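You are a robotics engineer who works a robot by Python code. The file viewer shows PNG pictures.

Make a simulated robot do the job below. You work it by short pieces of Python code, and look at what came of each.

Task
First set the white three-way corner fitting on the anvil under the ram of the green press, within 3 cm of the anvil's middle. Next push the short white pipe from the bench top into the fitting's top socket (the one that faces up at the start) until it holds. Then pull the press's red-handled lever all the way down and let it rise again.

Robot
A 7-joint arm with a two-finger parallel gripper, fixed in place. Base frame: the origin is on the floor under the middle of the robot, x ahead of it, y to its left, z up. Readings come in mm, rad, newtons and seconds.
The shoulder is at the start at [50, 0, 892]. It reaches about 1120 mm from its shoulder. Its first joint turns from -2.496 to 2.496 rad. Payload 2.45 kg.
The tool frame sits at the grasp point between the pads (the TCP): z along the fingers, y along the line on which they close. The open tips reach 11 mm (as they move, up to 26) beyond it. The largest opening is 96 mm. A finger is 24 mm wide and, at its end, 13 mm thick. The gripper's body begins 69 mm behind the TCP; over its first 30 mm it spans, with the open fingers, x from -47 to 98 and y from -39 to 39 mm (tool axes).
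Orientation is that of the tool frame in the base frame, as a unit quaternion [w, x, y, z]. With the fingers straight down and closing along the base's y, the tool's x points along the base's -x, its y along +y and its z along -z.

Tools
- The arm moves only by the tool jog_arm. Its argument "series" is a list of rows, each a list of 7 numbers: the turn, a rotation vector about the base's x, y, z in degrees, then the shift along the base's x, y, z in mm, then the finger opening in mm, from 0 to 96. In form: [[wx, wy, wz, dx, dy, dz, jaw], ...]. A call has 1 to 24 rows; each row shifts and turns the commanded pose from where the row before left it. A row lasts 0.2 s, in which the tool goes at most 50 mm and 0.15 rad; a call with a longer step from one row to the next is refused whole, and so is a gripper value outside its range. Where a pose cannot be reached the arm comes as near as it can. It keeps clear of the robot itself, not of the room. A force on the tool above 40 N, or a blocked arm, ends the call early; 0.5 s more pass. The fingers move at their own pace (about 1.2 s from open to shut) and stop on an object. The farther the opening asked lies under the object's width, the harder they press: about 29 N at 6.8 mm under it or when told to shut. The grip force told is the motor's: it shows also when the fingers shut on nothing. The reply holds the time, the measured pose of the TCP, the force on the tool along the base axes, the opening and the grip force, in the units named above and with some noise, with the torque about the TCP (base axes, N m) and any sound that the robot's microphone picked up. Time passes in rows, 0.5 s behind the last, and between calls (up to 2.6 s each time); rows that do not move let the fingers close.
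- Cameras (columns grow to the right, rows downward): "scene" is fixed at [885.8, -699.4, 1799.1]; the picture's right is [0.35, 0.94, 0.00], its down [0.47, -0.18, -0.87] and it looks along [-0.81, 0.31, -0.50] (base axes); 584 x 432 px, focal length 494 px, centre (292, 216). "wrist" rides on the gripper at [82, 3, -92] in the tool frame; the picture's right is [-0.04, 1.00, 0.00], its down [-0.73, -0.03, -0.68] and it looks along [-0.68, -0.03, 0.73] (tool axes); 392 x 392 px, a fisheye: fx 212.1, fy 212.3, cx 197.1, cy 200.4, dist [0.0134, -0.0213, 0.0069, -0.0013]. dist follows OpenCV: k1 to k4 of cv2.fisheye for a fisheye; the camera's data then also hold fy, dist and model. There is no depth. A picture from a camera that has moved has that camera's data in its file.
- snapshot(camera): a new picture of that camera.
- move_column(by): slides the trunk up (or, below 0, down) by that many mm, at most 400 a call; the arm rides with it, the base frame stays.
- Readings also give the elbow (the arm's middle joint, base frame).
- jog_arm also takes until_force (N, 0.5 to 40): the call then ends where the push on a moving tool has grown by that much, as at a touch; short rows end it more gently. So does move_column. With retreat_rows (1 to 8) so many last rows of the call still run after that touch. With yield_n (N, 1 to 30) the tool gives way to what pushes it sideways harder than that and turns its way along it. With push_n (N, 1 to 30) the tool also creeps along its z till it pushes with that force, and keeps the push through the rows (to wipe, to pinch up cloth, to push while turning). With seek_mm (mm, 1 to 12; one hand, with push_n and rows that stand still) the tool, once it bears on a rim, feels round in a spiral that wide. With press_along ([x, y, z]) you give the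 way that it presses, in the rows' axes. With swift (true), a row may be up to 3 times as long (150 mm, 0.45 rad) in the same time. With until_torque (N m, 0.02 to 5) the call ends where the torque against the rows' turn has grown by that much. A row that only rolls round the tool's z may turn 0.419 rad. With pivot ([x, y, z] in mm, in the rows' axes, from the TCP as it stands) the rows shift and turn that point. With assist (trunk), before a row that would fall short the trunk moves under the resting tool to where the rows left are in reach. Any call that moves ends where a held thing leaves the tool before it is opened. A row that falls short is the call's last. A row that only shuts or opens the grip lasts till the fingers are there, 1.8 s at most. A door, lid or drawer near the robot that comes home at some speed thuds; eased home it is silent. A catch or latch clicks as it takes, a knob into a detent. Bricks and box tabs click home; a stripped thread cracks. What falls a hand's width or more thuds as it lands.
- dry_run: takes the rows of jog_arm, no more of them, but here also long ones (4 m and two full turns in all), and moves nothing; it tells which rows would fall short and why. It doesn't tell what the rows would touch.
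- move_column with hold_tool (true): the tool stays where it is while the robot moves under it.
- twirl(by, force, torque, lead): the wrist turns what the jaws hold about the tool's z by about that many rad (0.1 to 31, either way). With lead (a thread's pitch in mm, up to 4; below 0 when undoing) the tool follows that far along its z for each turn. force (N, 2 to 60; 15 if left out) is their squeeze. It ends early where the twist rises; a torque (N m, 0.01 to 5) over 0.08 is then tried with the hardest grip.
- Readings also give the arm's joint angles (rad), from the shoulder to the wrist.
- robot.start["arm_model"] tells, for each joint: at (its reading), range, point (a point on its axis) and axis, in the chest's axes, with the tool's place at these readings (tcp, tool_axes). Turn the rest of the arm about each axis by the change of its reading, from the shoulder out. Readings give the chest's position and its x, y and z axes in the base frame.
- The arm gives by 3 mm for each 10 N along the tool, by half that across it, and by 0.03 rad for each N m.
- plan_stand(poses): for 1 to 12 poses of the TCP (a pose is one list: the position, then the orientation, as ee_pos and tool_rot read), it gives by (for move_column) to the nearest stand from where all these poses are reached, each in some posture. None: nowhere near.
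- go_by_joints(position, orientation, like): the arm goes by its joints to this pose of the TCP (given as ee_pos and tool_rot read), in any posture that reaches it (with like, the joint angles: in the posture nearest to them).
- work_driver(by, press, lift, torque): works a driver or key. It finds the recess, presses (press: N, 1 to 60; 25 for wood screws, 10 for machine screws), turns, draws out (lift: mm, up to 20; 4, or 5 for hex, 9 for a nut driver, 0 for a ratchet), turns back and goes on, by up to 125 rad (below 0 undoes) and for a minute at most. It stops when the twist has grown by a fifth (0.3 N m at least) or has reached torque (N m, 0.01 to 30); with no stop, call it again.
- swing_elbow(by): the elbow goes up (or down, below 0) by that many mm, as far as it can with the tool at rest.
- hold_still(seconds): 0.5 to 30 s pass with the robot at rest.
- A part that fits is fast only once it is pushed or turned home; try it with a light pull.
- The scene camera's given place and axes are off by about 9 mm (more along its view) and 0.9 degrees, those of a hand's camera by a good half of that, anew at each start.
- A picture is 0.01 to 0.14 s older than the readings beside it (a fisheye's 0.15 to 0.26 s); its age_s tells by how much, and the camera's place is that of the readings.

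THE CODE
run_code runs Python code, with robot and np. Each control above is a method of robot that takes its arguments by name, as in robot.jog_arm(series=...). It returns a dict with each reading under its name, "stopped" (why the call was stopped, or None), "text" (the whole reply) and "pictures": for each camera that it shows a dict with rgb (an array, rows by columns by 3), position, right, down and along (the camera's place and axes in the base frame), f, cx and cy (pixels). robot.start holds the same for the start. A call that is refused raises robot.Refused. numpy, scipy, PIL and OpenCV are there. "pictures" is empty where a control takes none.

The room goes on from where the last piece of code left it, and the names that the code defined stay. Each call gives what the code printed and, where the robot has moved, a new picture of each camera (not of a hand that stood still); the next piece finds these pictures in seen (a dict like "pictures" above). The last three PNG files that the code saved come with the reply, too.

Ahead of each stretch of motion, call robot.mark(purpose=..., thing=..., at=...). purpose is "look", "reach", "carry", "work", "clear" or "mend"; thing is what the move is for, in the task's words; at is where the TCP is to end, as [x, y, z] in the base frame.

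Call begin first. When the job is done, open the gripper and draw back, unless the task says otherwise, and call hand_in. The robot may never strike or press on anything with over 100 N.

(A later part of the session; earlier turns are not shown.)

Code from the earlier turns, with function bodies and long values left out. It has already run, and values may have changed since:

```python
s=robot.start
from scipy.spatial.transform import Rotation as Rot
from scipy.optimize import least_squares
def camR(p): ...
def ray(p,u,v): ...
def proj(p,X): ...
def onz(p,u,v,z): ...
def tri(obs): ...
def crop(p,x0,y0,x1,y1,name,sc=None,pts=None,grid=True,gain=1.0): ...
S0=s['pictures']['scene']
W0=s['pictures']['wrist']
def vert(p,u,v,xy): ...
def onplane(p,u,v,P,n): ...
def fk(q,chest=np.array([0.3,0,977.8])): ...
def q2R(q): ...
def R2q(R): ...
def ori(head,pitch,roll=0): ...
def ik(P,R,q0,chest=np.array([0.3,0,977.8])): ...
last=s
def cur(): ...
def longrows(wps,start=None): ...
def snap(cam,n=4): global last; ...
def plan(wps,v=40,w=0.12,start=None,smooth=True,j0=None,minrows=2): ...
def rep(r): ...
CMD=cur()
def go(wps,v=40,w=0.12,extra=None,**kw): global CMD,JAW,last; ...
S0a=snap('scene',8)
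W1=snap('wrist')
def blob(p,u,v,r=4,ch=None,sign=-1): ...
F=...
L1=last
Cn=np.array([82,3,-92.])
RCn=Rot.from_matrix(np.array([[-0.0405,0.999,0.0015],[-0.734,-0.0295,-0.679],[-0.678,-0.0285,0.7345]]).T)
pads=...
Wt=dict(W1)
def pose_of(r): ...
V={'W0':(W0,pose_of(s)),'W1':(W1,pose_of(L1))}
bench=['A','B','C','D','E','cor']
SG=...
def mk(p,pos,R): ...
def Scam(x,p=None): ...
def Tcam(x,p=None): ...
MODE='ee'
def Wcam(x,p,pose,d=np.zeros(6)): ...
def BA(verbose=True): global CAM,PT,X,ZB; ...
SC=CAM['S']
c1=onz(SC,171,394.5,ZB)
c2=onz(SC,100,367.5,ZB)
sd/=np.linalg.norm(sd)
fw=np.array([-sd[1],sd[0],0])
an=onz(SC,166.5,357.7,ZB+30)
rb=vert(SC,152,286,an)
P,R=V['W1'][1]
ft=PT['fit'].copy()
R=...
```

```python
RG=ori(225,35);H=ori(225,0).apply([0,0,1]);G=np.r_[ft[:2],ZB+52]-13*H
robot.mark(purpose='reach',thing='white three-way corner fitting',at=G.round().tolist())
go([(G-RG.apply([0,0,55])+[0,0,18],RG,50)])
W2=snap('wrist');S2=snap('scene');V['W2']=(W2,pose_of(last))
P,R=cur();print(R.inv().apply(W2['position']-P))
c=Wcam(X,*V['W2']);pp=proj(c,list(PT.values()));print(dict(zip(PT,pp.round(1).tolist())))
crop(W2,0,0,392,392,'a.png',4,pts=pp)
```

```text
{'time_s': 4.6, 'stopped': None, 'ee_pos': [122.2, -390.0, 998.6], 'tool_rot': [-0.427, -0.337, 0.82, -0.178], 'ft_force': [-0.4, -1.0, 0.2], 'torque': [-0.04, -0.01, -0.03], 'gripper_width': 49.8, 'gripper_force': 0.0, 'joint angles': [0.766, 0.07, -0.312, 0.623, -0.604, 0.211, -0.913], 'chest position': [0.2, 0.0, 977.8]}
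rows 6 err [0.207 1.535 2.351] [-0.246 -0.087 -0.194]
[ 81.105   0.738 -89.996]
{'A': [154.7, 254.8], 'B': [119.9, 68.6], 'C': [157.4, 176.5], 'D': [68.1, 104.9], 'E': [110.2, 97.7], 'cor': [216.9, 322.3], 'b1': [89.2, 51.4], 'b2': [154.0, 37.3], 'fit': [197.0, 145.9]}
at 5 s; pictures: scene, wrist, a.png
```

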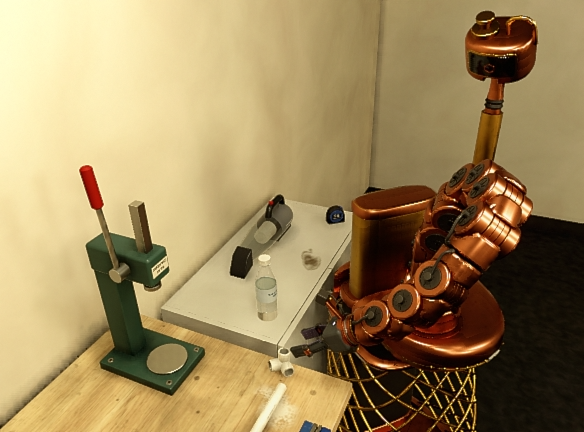

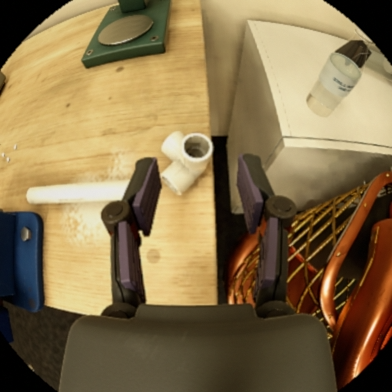

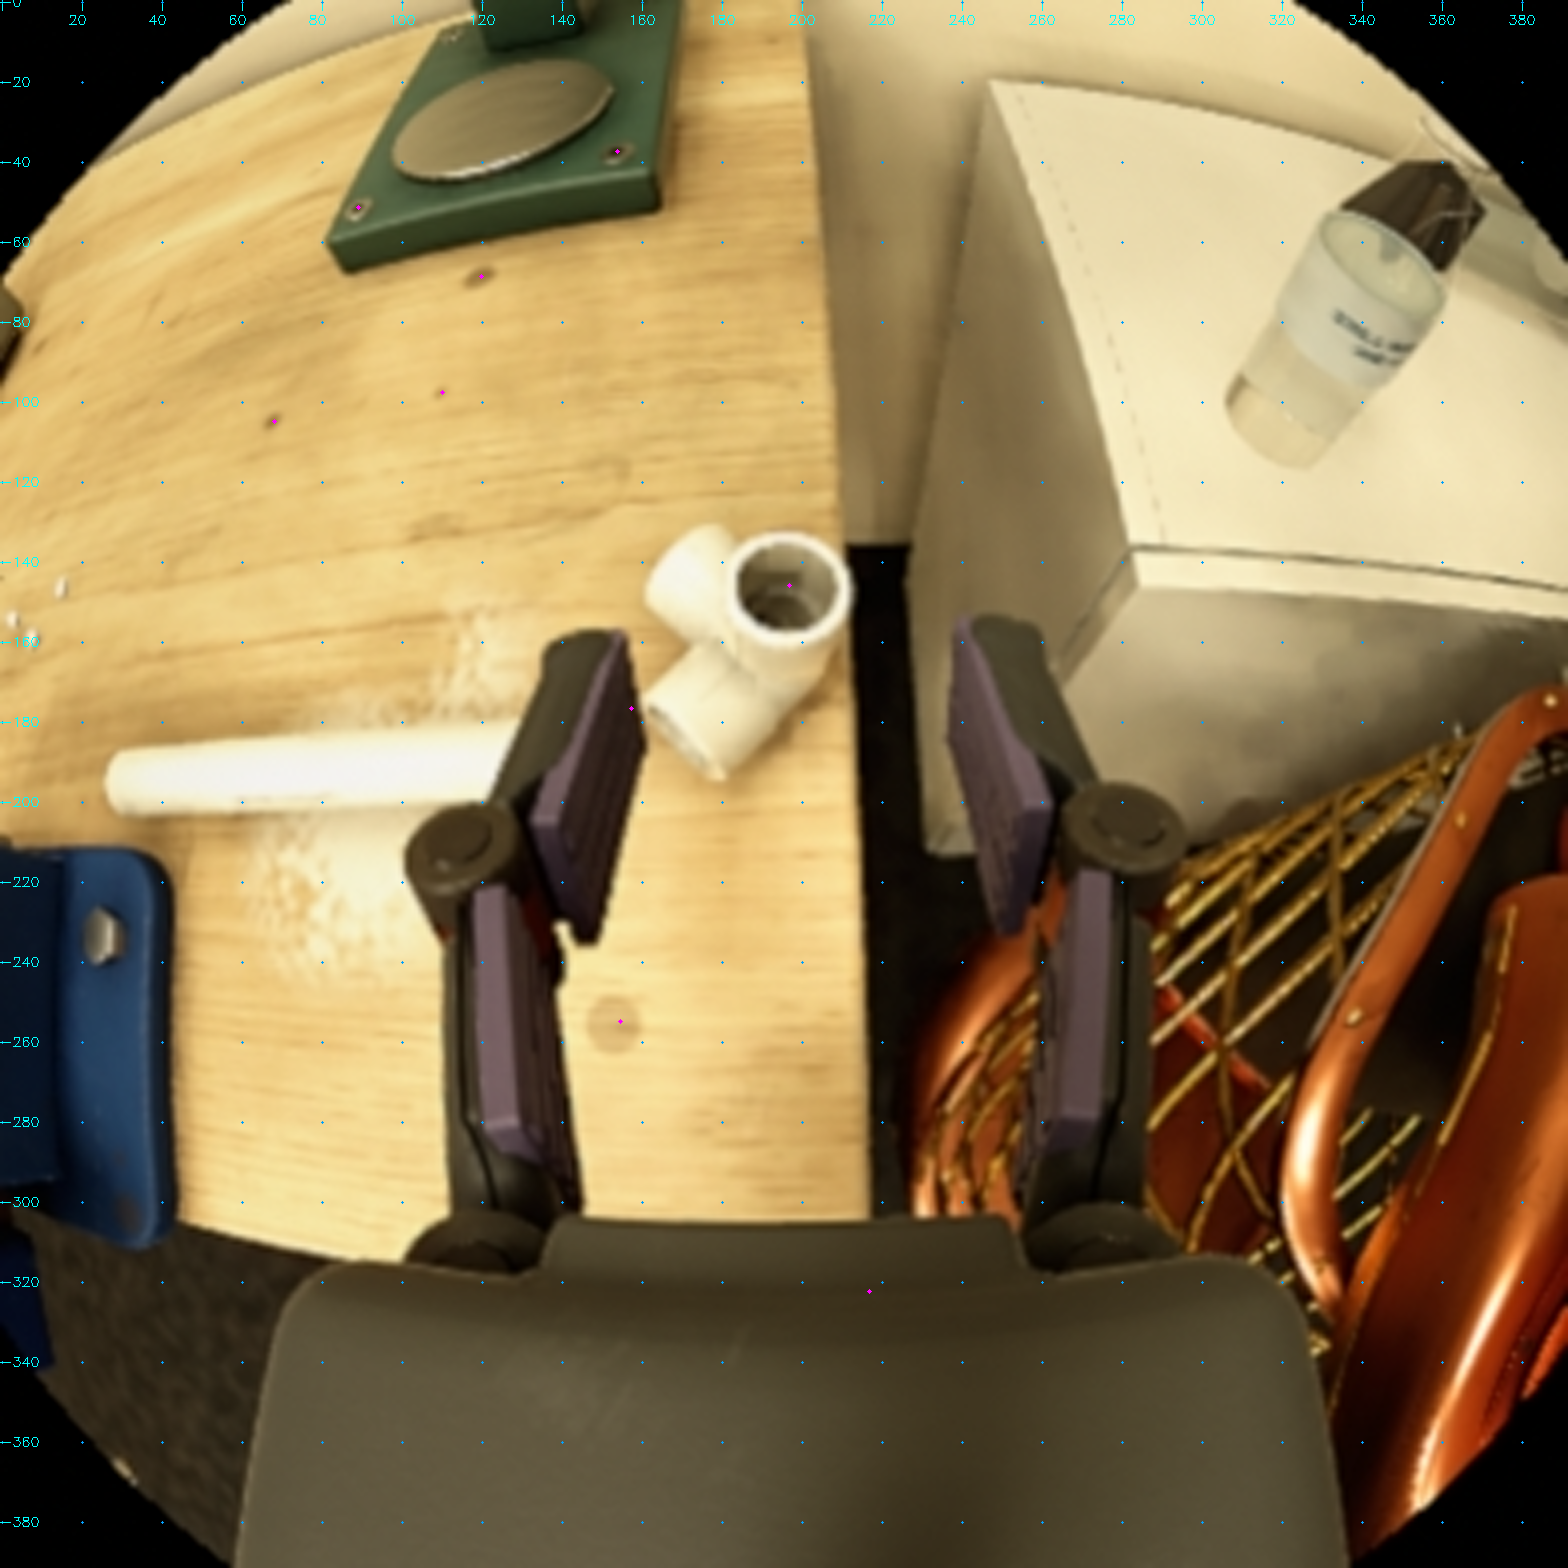

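```python
def settle(t=0.5):
    global last
    last=robot.hold_still(seconds=t);rep(last)
settle();W2b=snap('wrist');P,R=cur();print(W2['position'],W2b['position'],R.inv().apply(W2b['position']-P),R.inv().apply(camR(W2b)),P-CMD[0])
V['W2']=(W2b,pose_of(last));W2=W2b
for k,uv,r in[('A',(152.8,255.6),10),('B',(119.3,69),5),('D',(67.5,105.3),3),('E',(109.5,98),2.5),('b1',(89,51.5),1.8),('b2',(153.8,37.5),1.8)]:
    F[k]['W2']=blob(W2,*uv,r);print(k,F[k]['W2'])
F['fit']['W2']=(196,146.3)
crop(W2,150,120,225,200,'a.png',16,gain=.95)
crop(W2,70,0,180,75,'b.png',12)
for MODE in('ee','cam'): BA()
```

```text
{'time_s': 5.1, 'stopped': None, 'ee_pos': [122.2, -390.2, 998.3], 'tool_rot': [-0.426, -0.338, 0.82, -0.178], 'ft_force': [0.3, -0.1, 0.0], 'torque': [0.02, 0.02, 0.03], 'gripper_width': 49.8, 'gripper_force': 0.0, 'joint angles': [0.766, 0.07, -0.312, 0.623, -0.604, 0.209, -0.915], 'chest position': [0.3, 0.0, 977.8]}
['mean force: [-0.01, -0.26, 0.28]']
[ 140.8 -369.8 1116.6] [ 140.7 -370.1 1116.4] [ 81.088   0.704 -90.101] [[-0.041  0.999 -0.   ]
 [-0.732 -0.03  -0.681]
 [-0.68  -0.028  0.732]] [0.207 1.335 2.051]
A (153.06837857189353, 256.0583544880557)
B (119.24130716766393, 68.21572032302606)
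D (67.28266033254157, 104.71602005806281)
E (109.26007326007324, 97.63736263736261)
b1 (88.60294117647057, 51.09873949579831)
b2 (153.2141453831041, 36.81925343811395)
ee cost 23.712758140884908 scene [ 1.926  1.571 -5.195  0.151 -0.503  1.06 ] wrist [ 0.693  0.983  9.918  0.334 -0.236  0.227] zb 896.6824397375336 1.8099102128912712 [10.733 21.387 11.466 41.959 11.104]
prior  [ 0.3  0.3 -0.4  0.2 -0.7  1.5  0.2  0.3  1.4  0.8 -0.6  0.6 -0.3 -0.6]
poseW0  [ 0. -0. -0. -0. -0. -0.]
poseW1  [ 1.   0.4  0.1  0.1 -0.6  0.1]
poseW2  [-0.6 -0.  -0.2 -0.   0.2 -0.1]
pads  [-1.5 -0.3 -1.9 -1.8  2.1 -0.1  1.  -0.2  0.6  0.8  0.1  0.  -0.2  0.1 -0.4 -0.7 -0.5 -0.8 -0.4 -0.4  0.3 -0.7  1.2  0.4  1.8 -0.2  1.8  0.9 -2.
  0.  -2.5  1.5]
sg  [ 0.3  0.5 -0.3 -0.5  0.4  0.3  0.4 -0.5  0.4  0.8]
A [ 182.237 -400.388  896.687] [-0.1  0.2 -0.2  0.5  0.3 -0.3  0.1]
B [  41.204 -637.529  896.682] [ 0.   0.   0.  -0.1 -0.   0.1 -0. ]
C [ 121.621 -457.301  896.686] [-0.5  0.3  0.3  0.3  0. ]
D [ 136.782 -653.806  896.679] [ 0.  -0.3 -0.2 -0.1 -0.1  0.1 -0. ]
E [  87.424 -597.064  896.682] [ 0.3  0.2 -0.1 -0.1  0.  -0.2 -0. ]
cor [ 189.705 -306.397  896.181] [-0.6 -0.8 -0.2  0.5 -0.5]
b1 [  54.28  -700.146  922.984] [-0.  -0.   0.1  0.  -0.1  0. ]
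b2 [ -22.935 -622.296  923.214] [ 0.  -0.1 -0.3  0.   0.2  0. ]
fit [  82.441 -432.433  943.18 ] [ 0.2  0.2  0.1 -0.2 -0.1  0.1]
cam cost 28.17510750752484 scene [ 2.835 -1.341 -6.038 -0.05  -0.612  1.04 ] wrist [ 0.907  0.784 10.039  0.322 -0.331  0.226] zb 895.2947211738391 1.8481031723317194 [10.998 21.696 11.475 42.002 11.116]
prior  [ 0.5 -0.2 -0.5 -0.1 -0.9  1.5  0.3  0.3  1.4  0.8 -0.8  0.6 -0.  -0.6]
poseW0  [-0.  0. -0.  0. -0.  0.]
poseW1  [ 1.6  0.6 -0.3  0.8 -1.2  0.3]
poseW2  [-1.2  0.1  0.6 -0.7  0.6 -0.1]
pads  [-1.4 -0.3 -1.7 -1.8  2.1 -0.2  1.  -0.2  0.6  0.8  0.2  0.  -0.4  0.2 -0.5 -0.6 -0.5 -0.9 -0.3 -0.4  0.3 -0.8  1.2  0.3  1.8 -0.2  1.8  0.9 -2.1
  0.  -2.6  1.5]
sg  [ 0.4  0.4 -0.3 -0.6  0.4  0.2  0.8 -1.1  0.8  0.2]
A [ 182.971 -402.302  895.303] [-0.6  0.6 -0.4  0.4  0.6 -0.1  0.1]
B [  41.858 -639.34   895.291] [ 0.3 -0.1 -0.  -0.  -0.2 -0.2 -0. ]
C [ 122.252 -459.057  895.3  ] [-0.7  0.3  0.4  0.4  0. ]
D [ 137.381 -655.687  895.291] [ 0.  -0.3 -0.1 -0.  -0.2  0.  -0. ]
E [  88.072 -598.875  895.293] [ 0.3  0.2 -0.1  0.  -0.  -0.3 -0. ]
cor [ 190.465 -307.966  894.923] [-0.8 -0.5 -0.1  0.6 -0.4]
b1 [  54.702 -702.232  921.29 ] [-0.   0.1  0.2  0.2 -0.1 -0.2]
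b2 [ -22.582 -624.374  921.33 ] [ 0.   0.  -0.3  0.3  0.2 -0.3]
fit [  83.325 -434.115  942.337] [ 0.2  0.2 -0.  -0.2  0.   0. ]
at 5 s; pictures: scene, wrist, a.png, b.png
```

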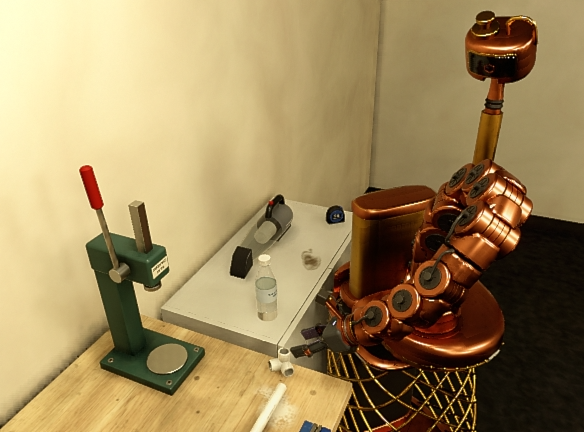

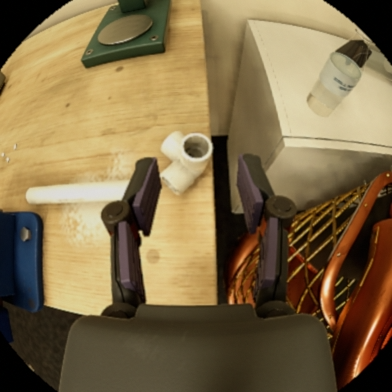

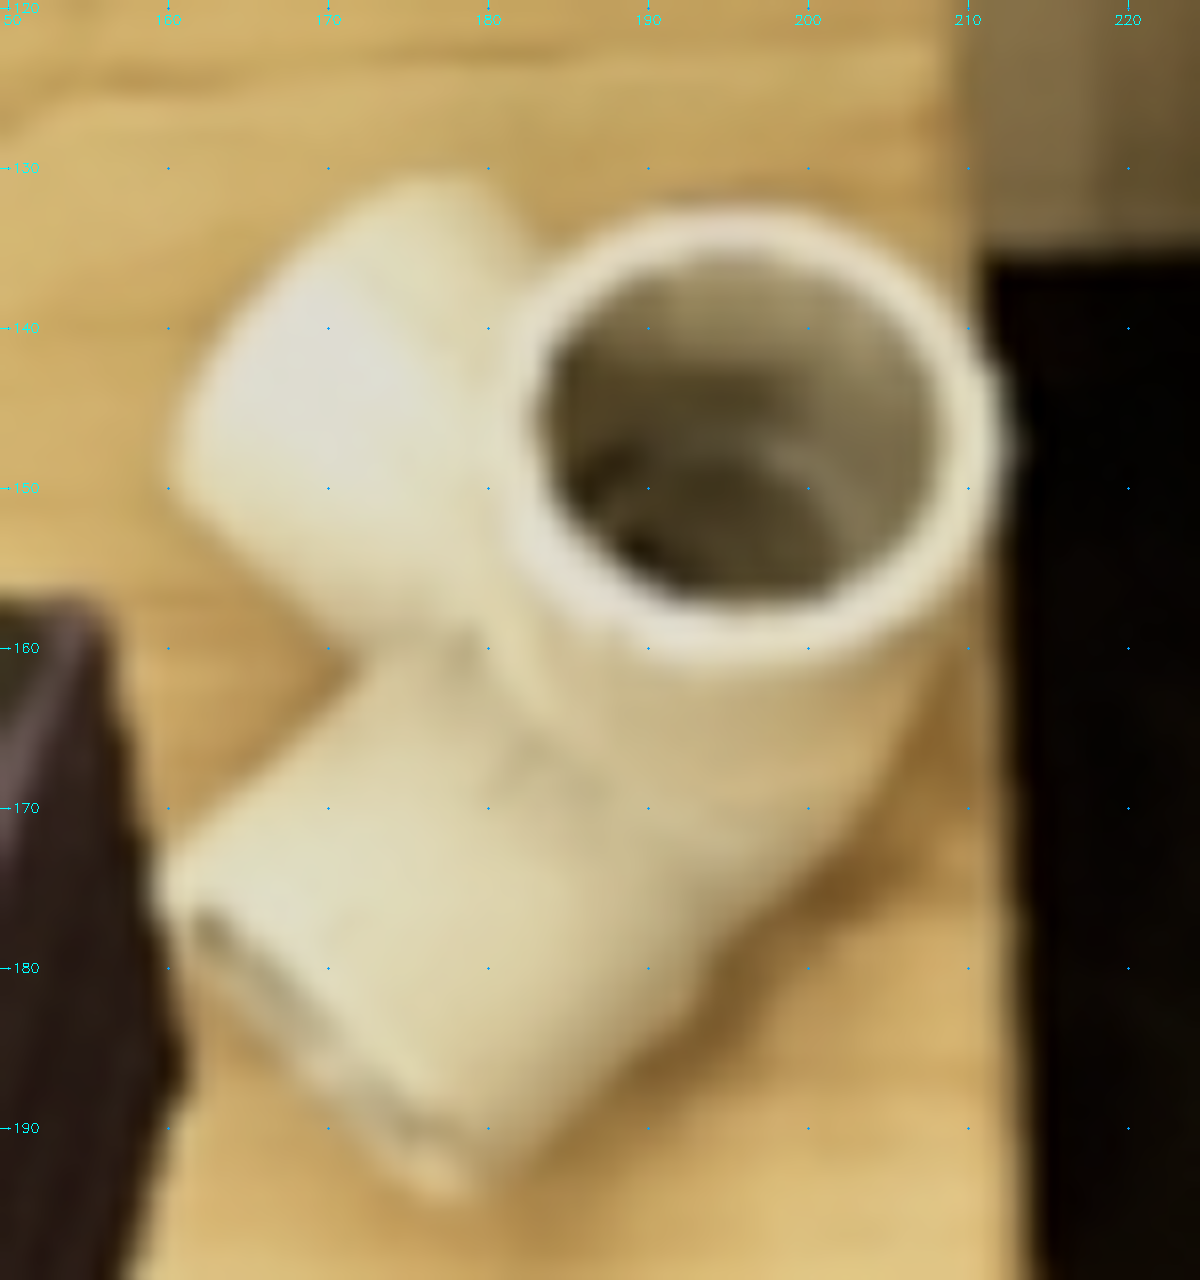

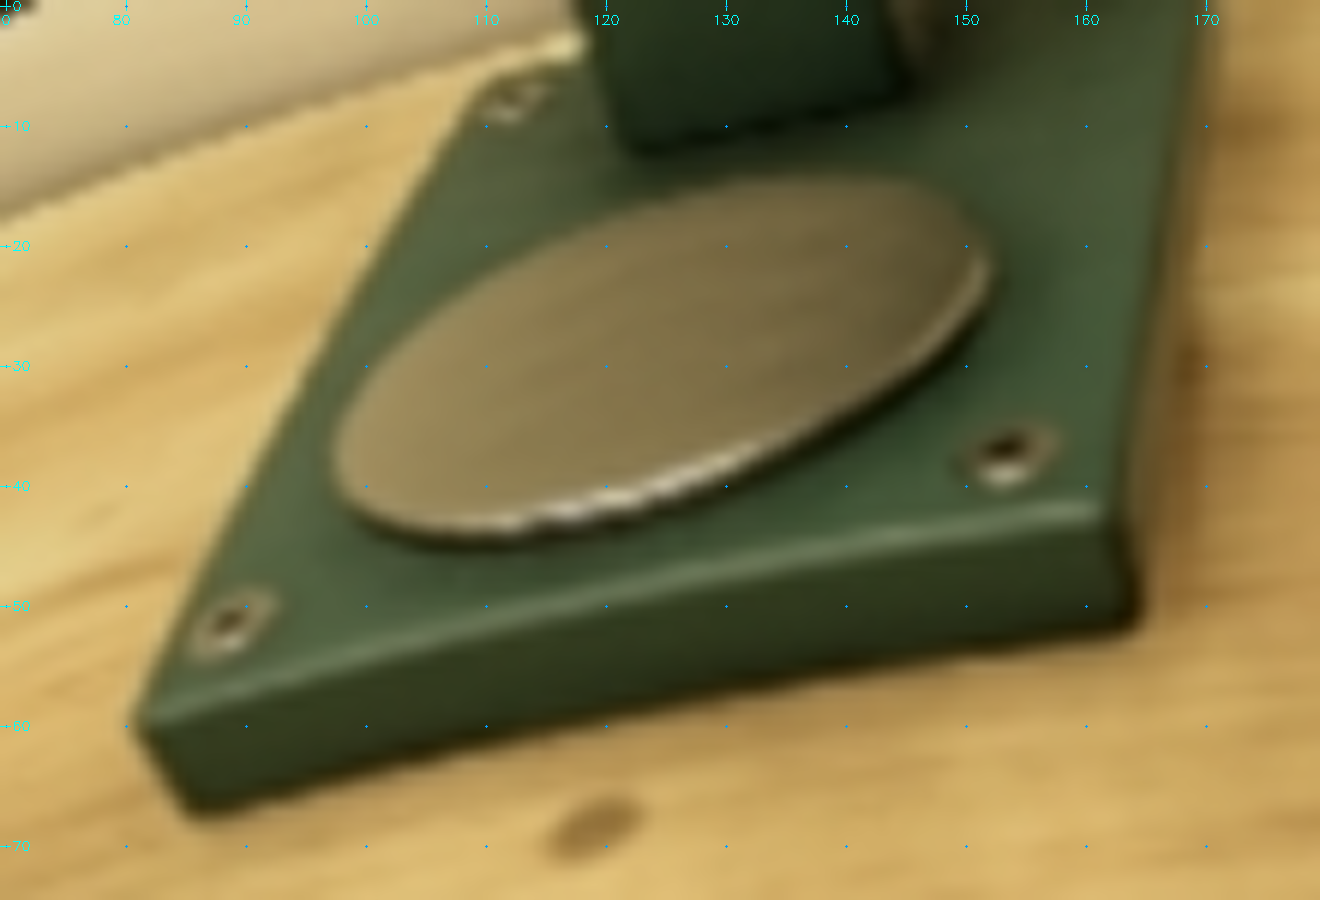

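```python
MODE='ee';BA(False)
from scipy.ndimage import map_coordinates,gaussian_filter
def edge_pts(cam,img,C,r,dr=6,angs=None,sign=1):
    out=[]
    for a in (np.arange(0,360,10) if angs is None else angs):
        u=np.array([np.cos(np.radians(a)),np.sin(np.radians(a)),0]);t=np.linspace(r-dr,r+dr,61)
        uv=proj(cam,C+t[:,None]*u)
        if uv.min()<1: continue
        g=-sign*np.gradient(map_coordinates(img,[uv[:,1],uv[:,0]],order=3));i=np.argmax(g)
        if 2<i<58: out.append(uv[i])
    return np.array(out)
def circfit(obs,C0,r0,fixz=None,fixr=None):
    def f(x):
        z=x[2] if fixz is None else fixz; r=x[3] if fixr is None else fixr
        return np.r_[np.concatenate([[np.linalg.norm(onz(c,*uv,z)[:2]-x[:2])-r for uv in pts] for c,pts in obs]),x[2]-z,x[3]-r]
    o=least_squares(f,np.r_[C0,r0],loss='soft_l1',f_scale=.5);return o.x,np.median(abs(o.fun))
C=np.array([-17,-693.,922])
obs=[(CAM[v],edge_pts(CAM[v],gaussian_filter(CAM[v]['rgb'][...,0].astype(float),.6),C,47.5,8)) for v in('S','W1','W2')]
print(circfit(obs,C,47.5))
for o in obs: print(circfit([o],C,47.5,fixz=923))
ft=PT['fit'].copy()
obs=[(CAM[v],edge_pts(CAM[v],gaussian_filter(CAM[v]['rgb'].mean(2),.5),ft,10.7,3,sign=-1)) for v in('S','W1','W2')]
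print(circfit(obs,ft,10.7))
print('pipe',onz(CAM['W1'],176,125.3,ZB+10.6),onz(CAM['W1'],88.7,134.3,ZB+10.6),onz(CAM['W2'],30.5,194.8,ZB+10.6),onz(CAM['W2'],120,189.5,ZB+10.6))
off=cur()[0]-CMD[0]
G=np.r_[ft[:2],ZB+52]-12.5*H
robot.mark(purpose='reach',thing='white three-way corner fitting',at=G.round().tolist())
go([(G-off,RG,42)],v=20,extra=[[0,0,0,0,0,0,42]])
W3=snap('wrist');V['W3']=(W3,pose_of(last));c=Wcam(X,*V['W3'])
x,e=circfit([(c,edge_pts(c,gaussian_filter(W3['rgb'].mean(2),.5),ft,10.7,4,sign=-1))],ft,10.7,fixz=ft[2]);P,R=cur();print(x,e,R.inv().apply(x[:3]-P))
crop(W3,120,120,280,280,'a.png',8)
```

```text
ee cost 23.712758140884908 scene [ 1.926  1.571 -5.195  0.151 -0.503  1.06 ] wrist [ 0.693  0.983  9.918  0.334 -0.236  0.227] zb 896.6824397375336 1.8099102128912712 [10.733 21.387 11.466 41.959 11.104]
(array([ -16.457, -692.971,  926.705,   48.109]), np.float64(0.4240597524040268))
(array([ -20.809, -693.107,  923.   ,   48.337]), np.float64(0.2810433743949261))
(array([ -19.035, -697.439,  923.   ,   48.565]), np.float64(0.3956190774316539))
(array([ -19.04, -699.  ,  923.  ,   48.81]), np.float64(0.41549980208587556))
(array([  82.797, -432.497,  943.838,   10.327]), np.float64(0.4147326130435216))
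pipe [ 148.078 -462.035  907.282] [ 253.678 -570.413  907.282] [ 254.066 -569.387  907.282] [ 158.276 -472.538  907.282]
{'time_s': 6.6, 'stopped': None, 'ee_pos': [91.9, -422.9, 944.9], 'tool_rot': [-0.426, -0.338, 0.82, -0.178], 'ft_force': [0.4, -0.1, -0.9], 'torque': [-0.01, 0.01, 0.01], 'gripper_width': 42.2, 'gripper_force': 0.1, 'joint angles': [0.892, 0.122, -0.407, 0.635, -0.579, 0.12, -0.827], 'chest position': [0.3, 0.0, 977.8]}
rows 7 err [ 0.827  2.03  -1.731] [-0.159 -0.161 -0.08 ]
[  83.195 -432.24   943.18    10.669] 0.13740809385796826 [ 5.908 -0.46  11.439]
at 7 s; pictures: scene, wrist, a.png
```

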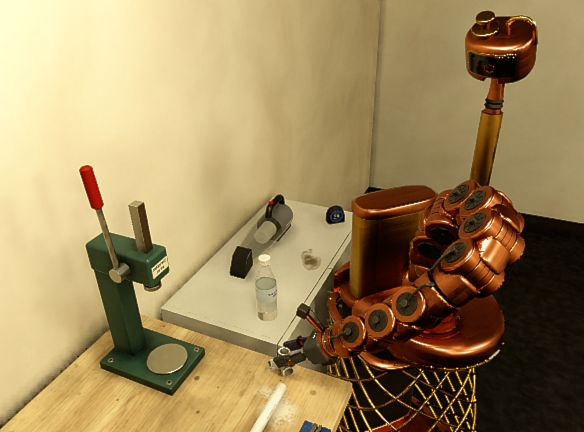

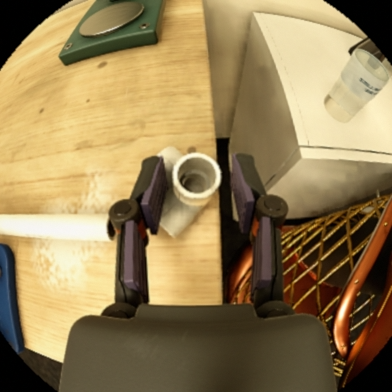

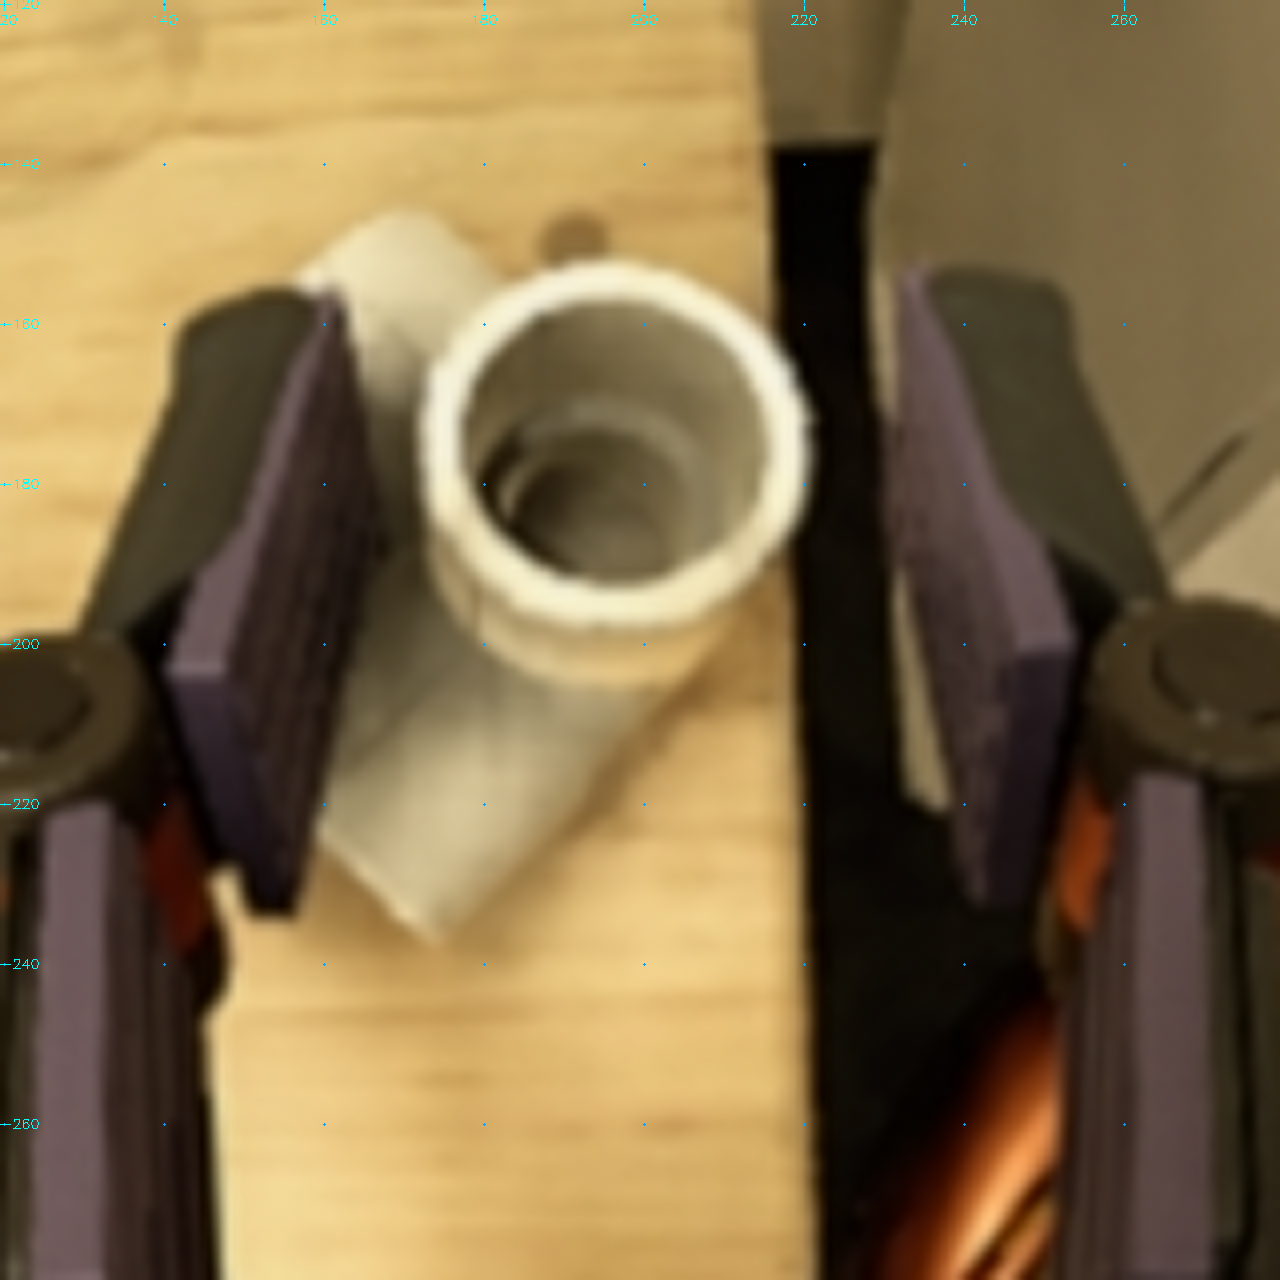

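```python
AN=np.array([-16.5,-693.0,926.7])
go([(CMD[0]+[0,0,3],RG,33)],extra=[[0,0,0,0,0,0,19],[0,0,0,0,0,0,19]])
W4=snap('wrist');V['W4']=(W4,pose_of(last));c=Wcam(X,*V['W4'])
x,e=circfit([(c,edge_pts(c,gaussian_filter(W4['rgb'].mean(2),.5),ft,10.7,3,sign=-1))],ft,10.7,fixz=ft[2]);P,R=cur();print(x,e,R.inv().apply(x[:3]-P),R.inv().apply(W4['position']-P))
crop(W4,120,120,280,280,'a.png',8)
```

```text
{'time_s': 8.2, 'stopped': None, 'ee_pos': [91.1, -423.8, 949.5], 'tool_rot': [-0.425, -0.337, 0.821, -0.179], 'ft_force': [-0.1, -0.6, 0.9], 'torque': [-0.02, -0.03, 0.0], 'gripper_width': 28.6, 'gripper_force': 24.8, 'joint angles': [0.895, 0.117, -0.401, 0.634, -0.586, 0.124, -0.836], 'chest position': [0.3, 0.0, 977.8]}
['mean force: [0.2, 0.1, 0.73]']
rows 4 err [ 0.027  1.13  -0.131] [-0.242 -0.363 -0.144]
[  82.244 -432.685  943.18    11.003] 0.09489470155430002 [ 2.039 -0.005 13.898] [ 82.028   0.589 -92.18 ]
at 8 s; pictures: scene, wrist, a.png
```

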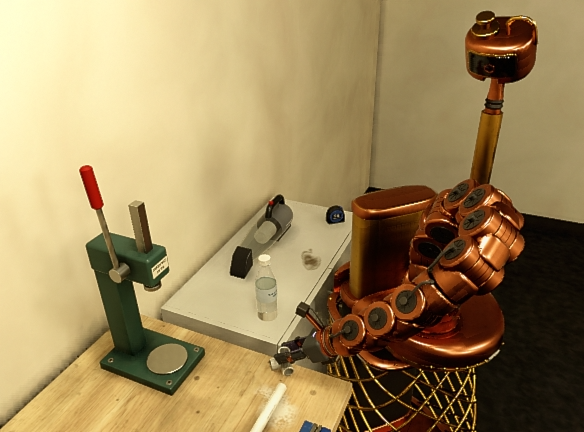

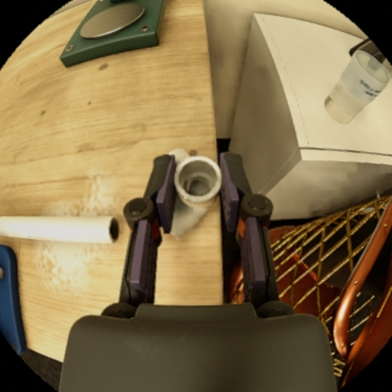

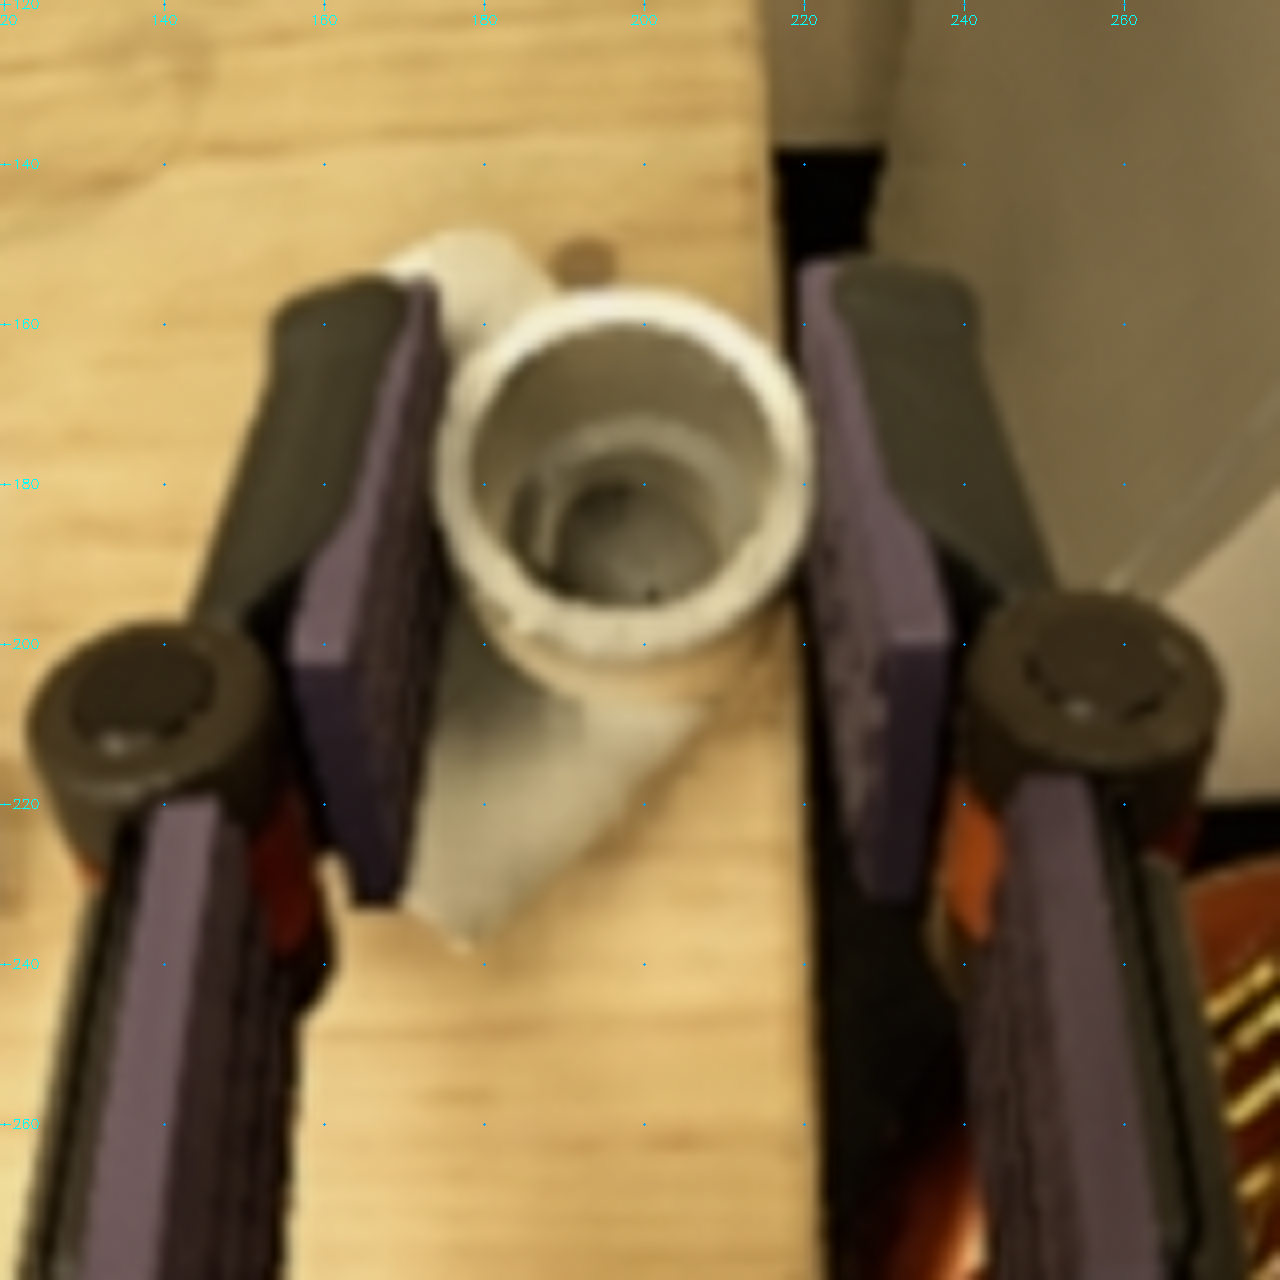

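```python
PG=cur()[0].copy()
A=np.r_[AN[:2],AN[2]+PG[2]-ZB]-12.5*H
robot.mark(purpose='carry',thing='white three-way corner fitting',at=A.round().tolist())
go([(CMD[0]+[0,-8,22],RG,19),(CMD[0]+[-8,-55,50],RG,19),(A-50*H+[0,0,16],RG,19)],v=35)
W5=snap('wrist');S5=snap('scene');V['W5']=(W5,pose_of(last));c=Wcam(X,*V['W5'])
P,R=cur();print(R.inv().apply(W5['position']-P))
circ=lambda C,r,n=24:np.array(C)+r*np.c_[np.cos(np.arange(n)*2*np.pi/n),np.sin(np.arange(n)*2*np.pi/n),np.zeros(n)]
pp=proj(c,list(PT.values()));print(dict(zip(PT,pp.round(1).tolist())))
crop(W5,90,70,300,280,'a.png',7,pts=np.r_[pp,proj(c,circ(AN,48))])
crop(S5,80,220,280,420,'b.png',6)
```

```text
{'time_s': 10.8, 'stopped': None, 'ee_pos': [28.1, -648.0, 995.7], 'tool_rot': [-0.425, -0.337, 0.821, -0.177], 'ft_force': [-0.2, 0.6, -0.1], 'torque': [0.01, 0.02, 0.03], 'gripper_width': 28.6, 'gripper_force': 25.2, 'joint angles': [1.492, 0.195, -0.255, 0.421, -0.878, 0.209, -1.211], 'chest position': [0.3, -0.1, 977.8]}
rows 10 err [0.406 0.806 0.182] [-0.055 -0.285 -0.241]
[ 82.856   3.5   -92.514]
{'A': [258.5, 429.0], 'B': [200.3, 236.1], 'C': [266.9, 388.0], 'D': [125.1, 290.6], 'E': [198.0, 297.6], 'cor': [293.0, 444.2], 'b1': [139.9, 197.5], 'b2': [260.2, 193.2], 'fit': [320.6, 393.6]}
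at 11 s; pictures: scene, wrist, a.png, b.png
```

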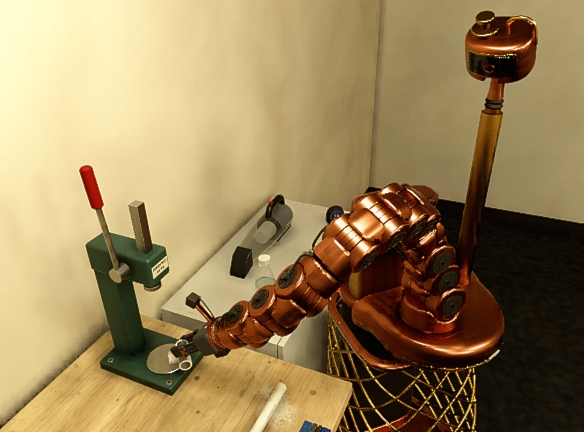

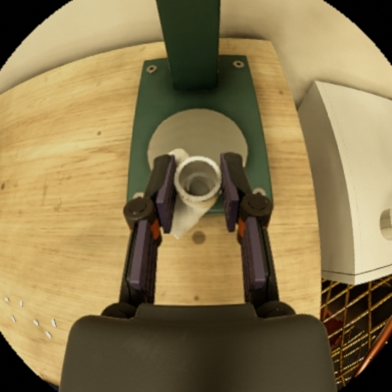

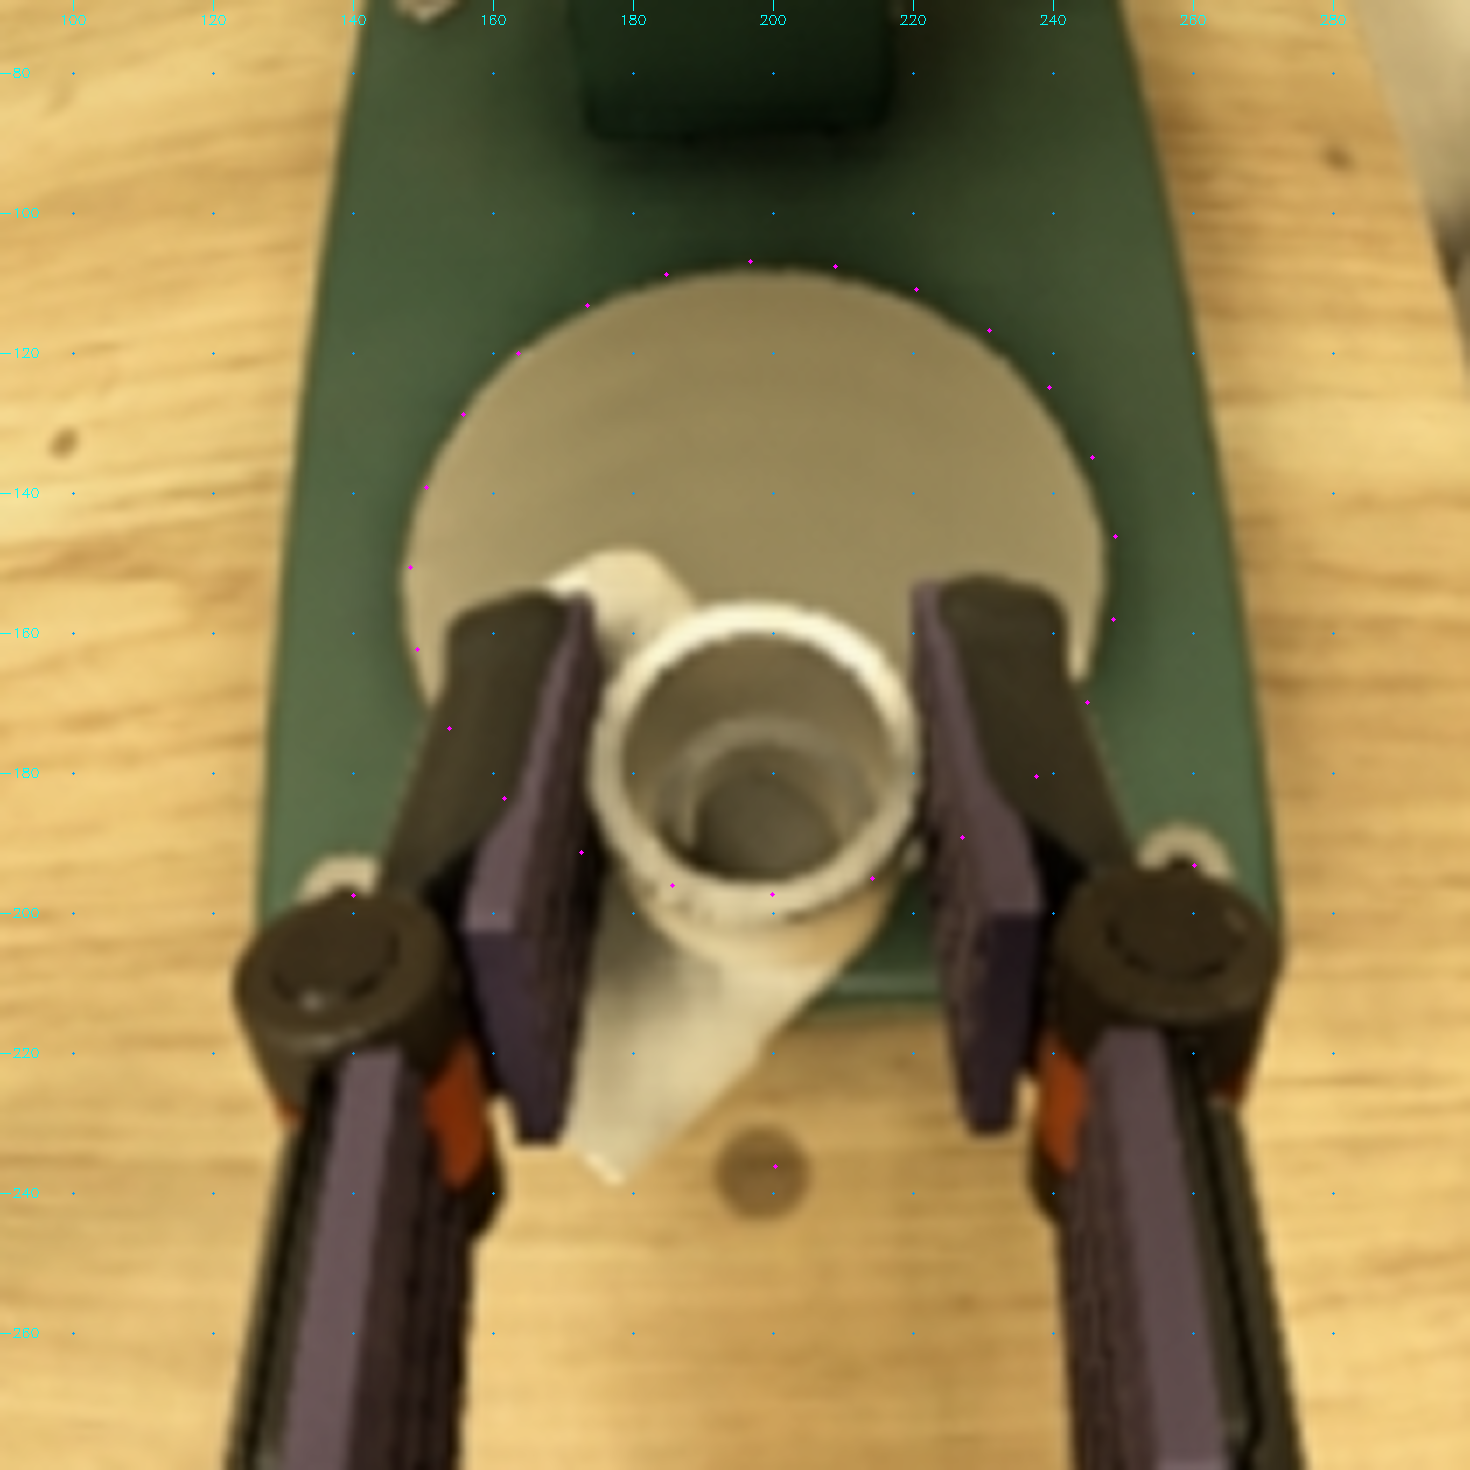

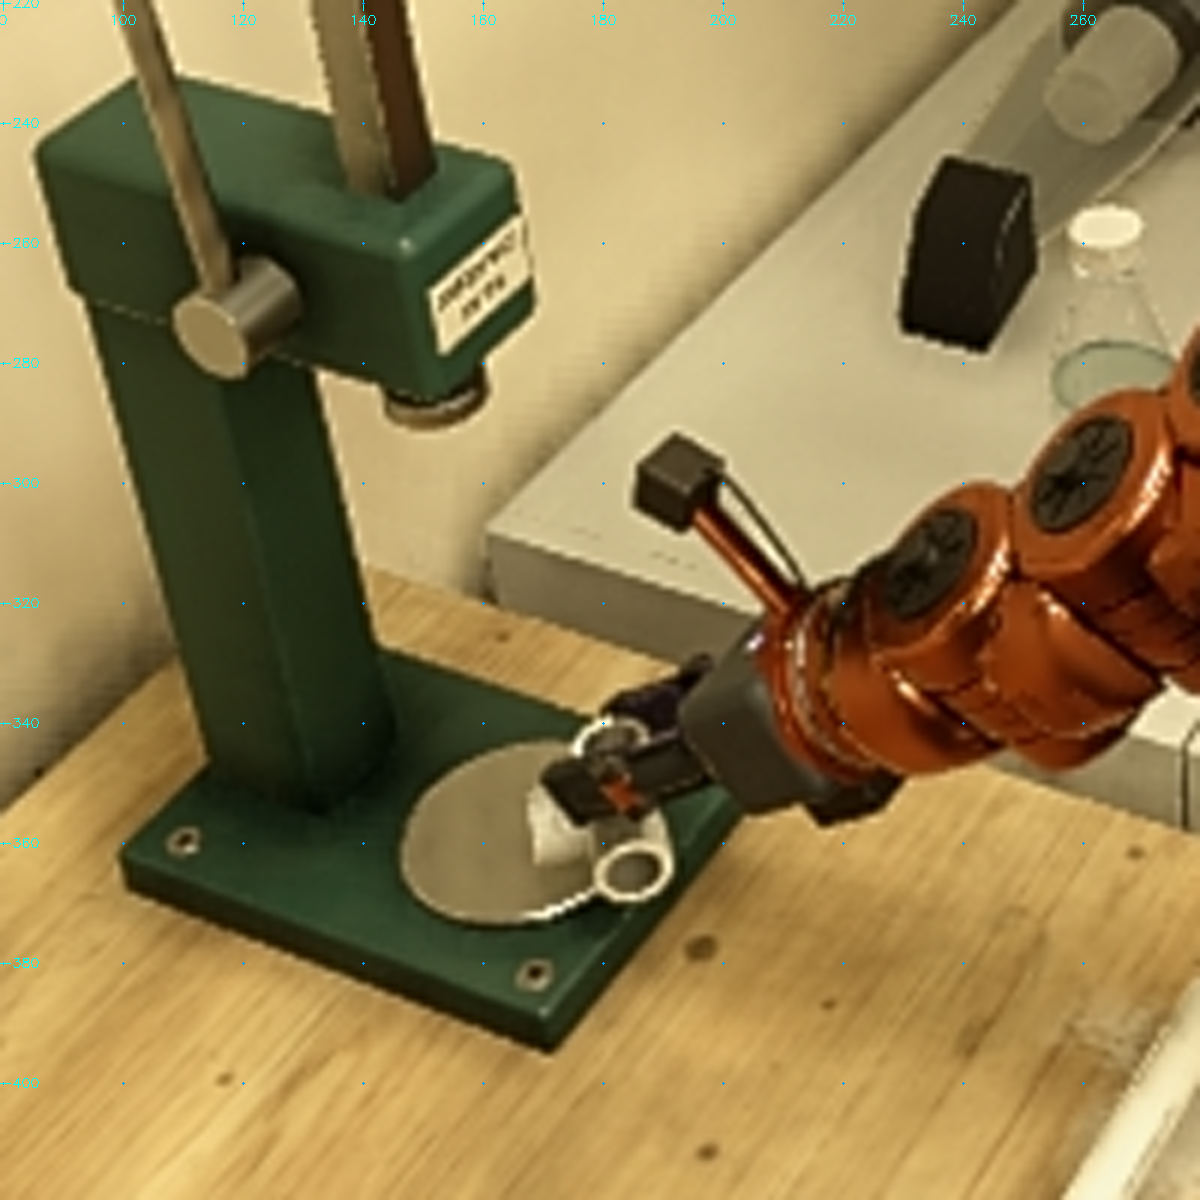

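```python
for k,uv,r in[('B',(198.5,237),10),('E',(196.3,298.5),4)]:
    F[k]['W5']=blob(W5,*uv,r)
F['G']={'S':blob(S0a,117,399.3,2.5),'W5':blob(W5,98.5,133,4)};F['J']={'S':blob(S0a,163.2,325.6,2.5),'W5':blob(W5,280.5,92,3.5)};bench+=['G','J']
F['b3']={'S':(110,359.5),'W5':blob(W5,151,68.5,2)}
BA()
c=CAM['W5']
obsA=[(CAM[v],edge_pts(CAM[v],gaussian_filter(CAM[v]['rgb'][...,0].astype(float),.6),AN,48,5,angs=None if v!='W5' else np.arange(130,325,5))) for v in('S','W1','W2','W5')]
xa,e=circfit(obsA,AN,48);print(xa,e);AN=xa[:3]
ftool=np.array([4.4,0,10.9]);RP=Rot.from_rotvec(np.radians(7.5)*H)*RG
A=AN+[0,0,46.5]-RP.apply(ftool);print(A)
off=np.array([0.4,0.8,0])
robot.mark(purpose='carry',thing='white three-way corner fitting',at=A.round().tolist())
go([(A-off+[0,0,7],RP,19)],v=18)
go([(A-off+[0,0,-5],RP,19)],v=2,until_force=3)
W6=snap('wrist');crop(W6,120,120,280,280,'a.png',8)
```

```text
ee cost 26.862401530864528 scene [ 0.009  0.331 -4.838  0.039 -0.433  0.939] wrist [ 0.753  0.874  9.847  0.249 -0.266  0.097] zb 895.795522375401 1.2873986547485226 [10.665 21.308 11.464 41.952 11.138]
prior  [ 0.   0.1 -0.4  0.1 -0.6  1.3  0.3  0.3  1.4  0.6 -0.7  0.2 -0.3 -0.6]
poseW0  [-0. -0. -0. -0. -0.  0.]
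poseW1  [ 1.3  0.5 -0.   0.3 -0.8  0.2]
poseW2  [-0.  -0.1 -0.5  0.2 -0.   0.3]
poseW3  [ 0. -0.  0.  0. -0.  0.]
poseW4  [ 0. -0. -0.  0. -0.  0.]
poseW5  [-0.8  0.2  0.6 -0.3  0.4  0.3]
pads  [-1.4 -0.6 -1.8 -2.   2.2  0.1  1.  -0.1  0.5  0.5  0.1 -0.2 -0.3  0.5 -0.7 -0.4 -0.4 -1.  -0.4 -0.6  0.5 -0.6  1.2  0.4  1.8 -0.4  1.8  0.8 -2.
  0.2 -2.7  1.7]
sg  [ 0.3  0.5 -0.3 -0.4  0.5  0.3  0.5 -1.   0.5  0.4]
A [ 182.933 -400.234  895.801] [ 0.   0.3 -0.2  0.6  0.3 -0.5  0.1]
B [  42.626 -637.968  895.799] [-0.3  0.2 -0.2 -0.  -0.3  0.3  0.5 -0.1  0. ]
C [ 122.359 -457.408  895.8  ] [-0.6  0.3  0.3  0.4  0. ]
D [ 138.074 -654.003  895.797] [-0.1  0.  -0.1 -0.   0.1  0.1  0. ]
E [  88.581 -597.479  895.796] [-0.1  0.4 -0.2 -0.1 -0.1 -0.1  0.3  0.   0. ]
cor [ 190.121 -306.083  895.264] [-0.5 -0.8 -0.2  0.5 -0.5]
b1 [  55.767 -700.241  922.347] [-0.  -0.   0.1  0.  -0.1  0. ]
b2 [ -21.543 -622.483  922.613] [-0.1 -0.3 -0.3  0.1  0.1  0.1]
fit [  82.877 -432.694  942.305] [-0.1  0.   0.2 -0.3 -0.1  0.2]
G [  38.137 -816.044  895.786] [ 0.3 -0.8 -0.5 -0.1 -0.1]
J [-165.801 -684.614  895.795] [ 0.2  0.2  0.  -0.2 -0. ]
b3 [ -64.867 -820.797  920.822] [ 0.3  0.4  0.  -0.3]
[ -14.601 -693.031  926.445   48.058] 0.3993139061394331
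[  -6.747 -684.688  975.57 ]
{'time_s': 12.4, 'stopped': None, 'ee_pos': [-5.2, -686.2, 981.9], 'tool_rot': [-0.402, -0.31, 0.83, -0.231], 'ft_force': [0.4, 0.4, -0.6], 'torque': [0.01, -0.03, 0.04], 'gripper_width': 28.6, 'gripper_force': 25.2, 'joint angles': [1.651, 0.211, -0.307, 0.405, -0.904, 0.155, -1.091], 'chest position': [0.3, -0.1, 977.8]}
rows 5 err [ 1.947 -0.712 -0.67 ] [-0.069 -0.234 -0.014]
{'time_s': 13.7, 'stopped': "stopped in row 4: the force on the tool changed by as much as was asked; the commanded pose now lies on the row's line, as far along as the tool got", 'ee_pos': [-5.6, -685.8, 981.7], 'tool_rot': [-0.402, -0.31, 0.83, -0.231], 'ft_force': [-0.6, 0.2, 1.2], 'torque': [-0.04, 0.03, 0.0], 'gripper_width': 28.6, 'gripper_force': 24.6, 'joint angles': [1.655, 0.211, -0.311, 0.407, -0.904, 0.154, -1.084], 'chest position': [0.2, -0.1, 977.7]}
["stopped in row 4: the force on the tool changed by as much as was asked; the commanded pose now lies on the row's line, as far along as the tool got"]
rows 8 err [ 1.547 -0.312 11.13 ] [-0.069 -0.234 -0.014]
at 14 s; pictures: scene, wrist, a.png
```

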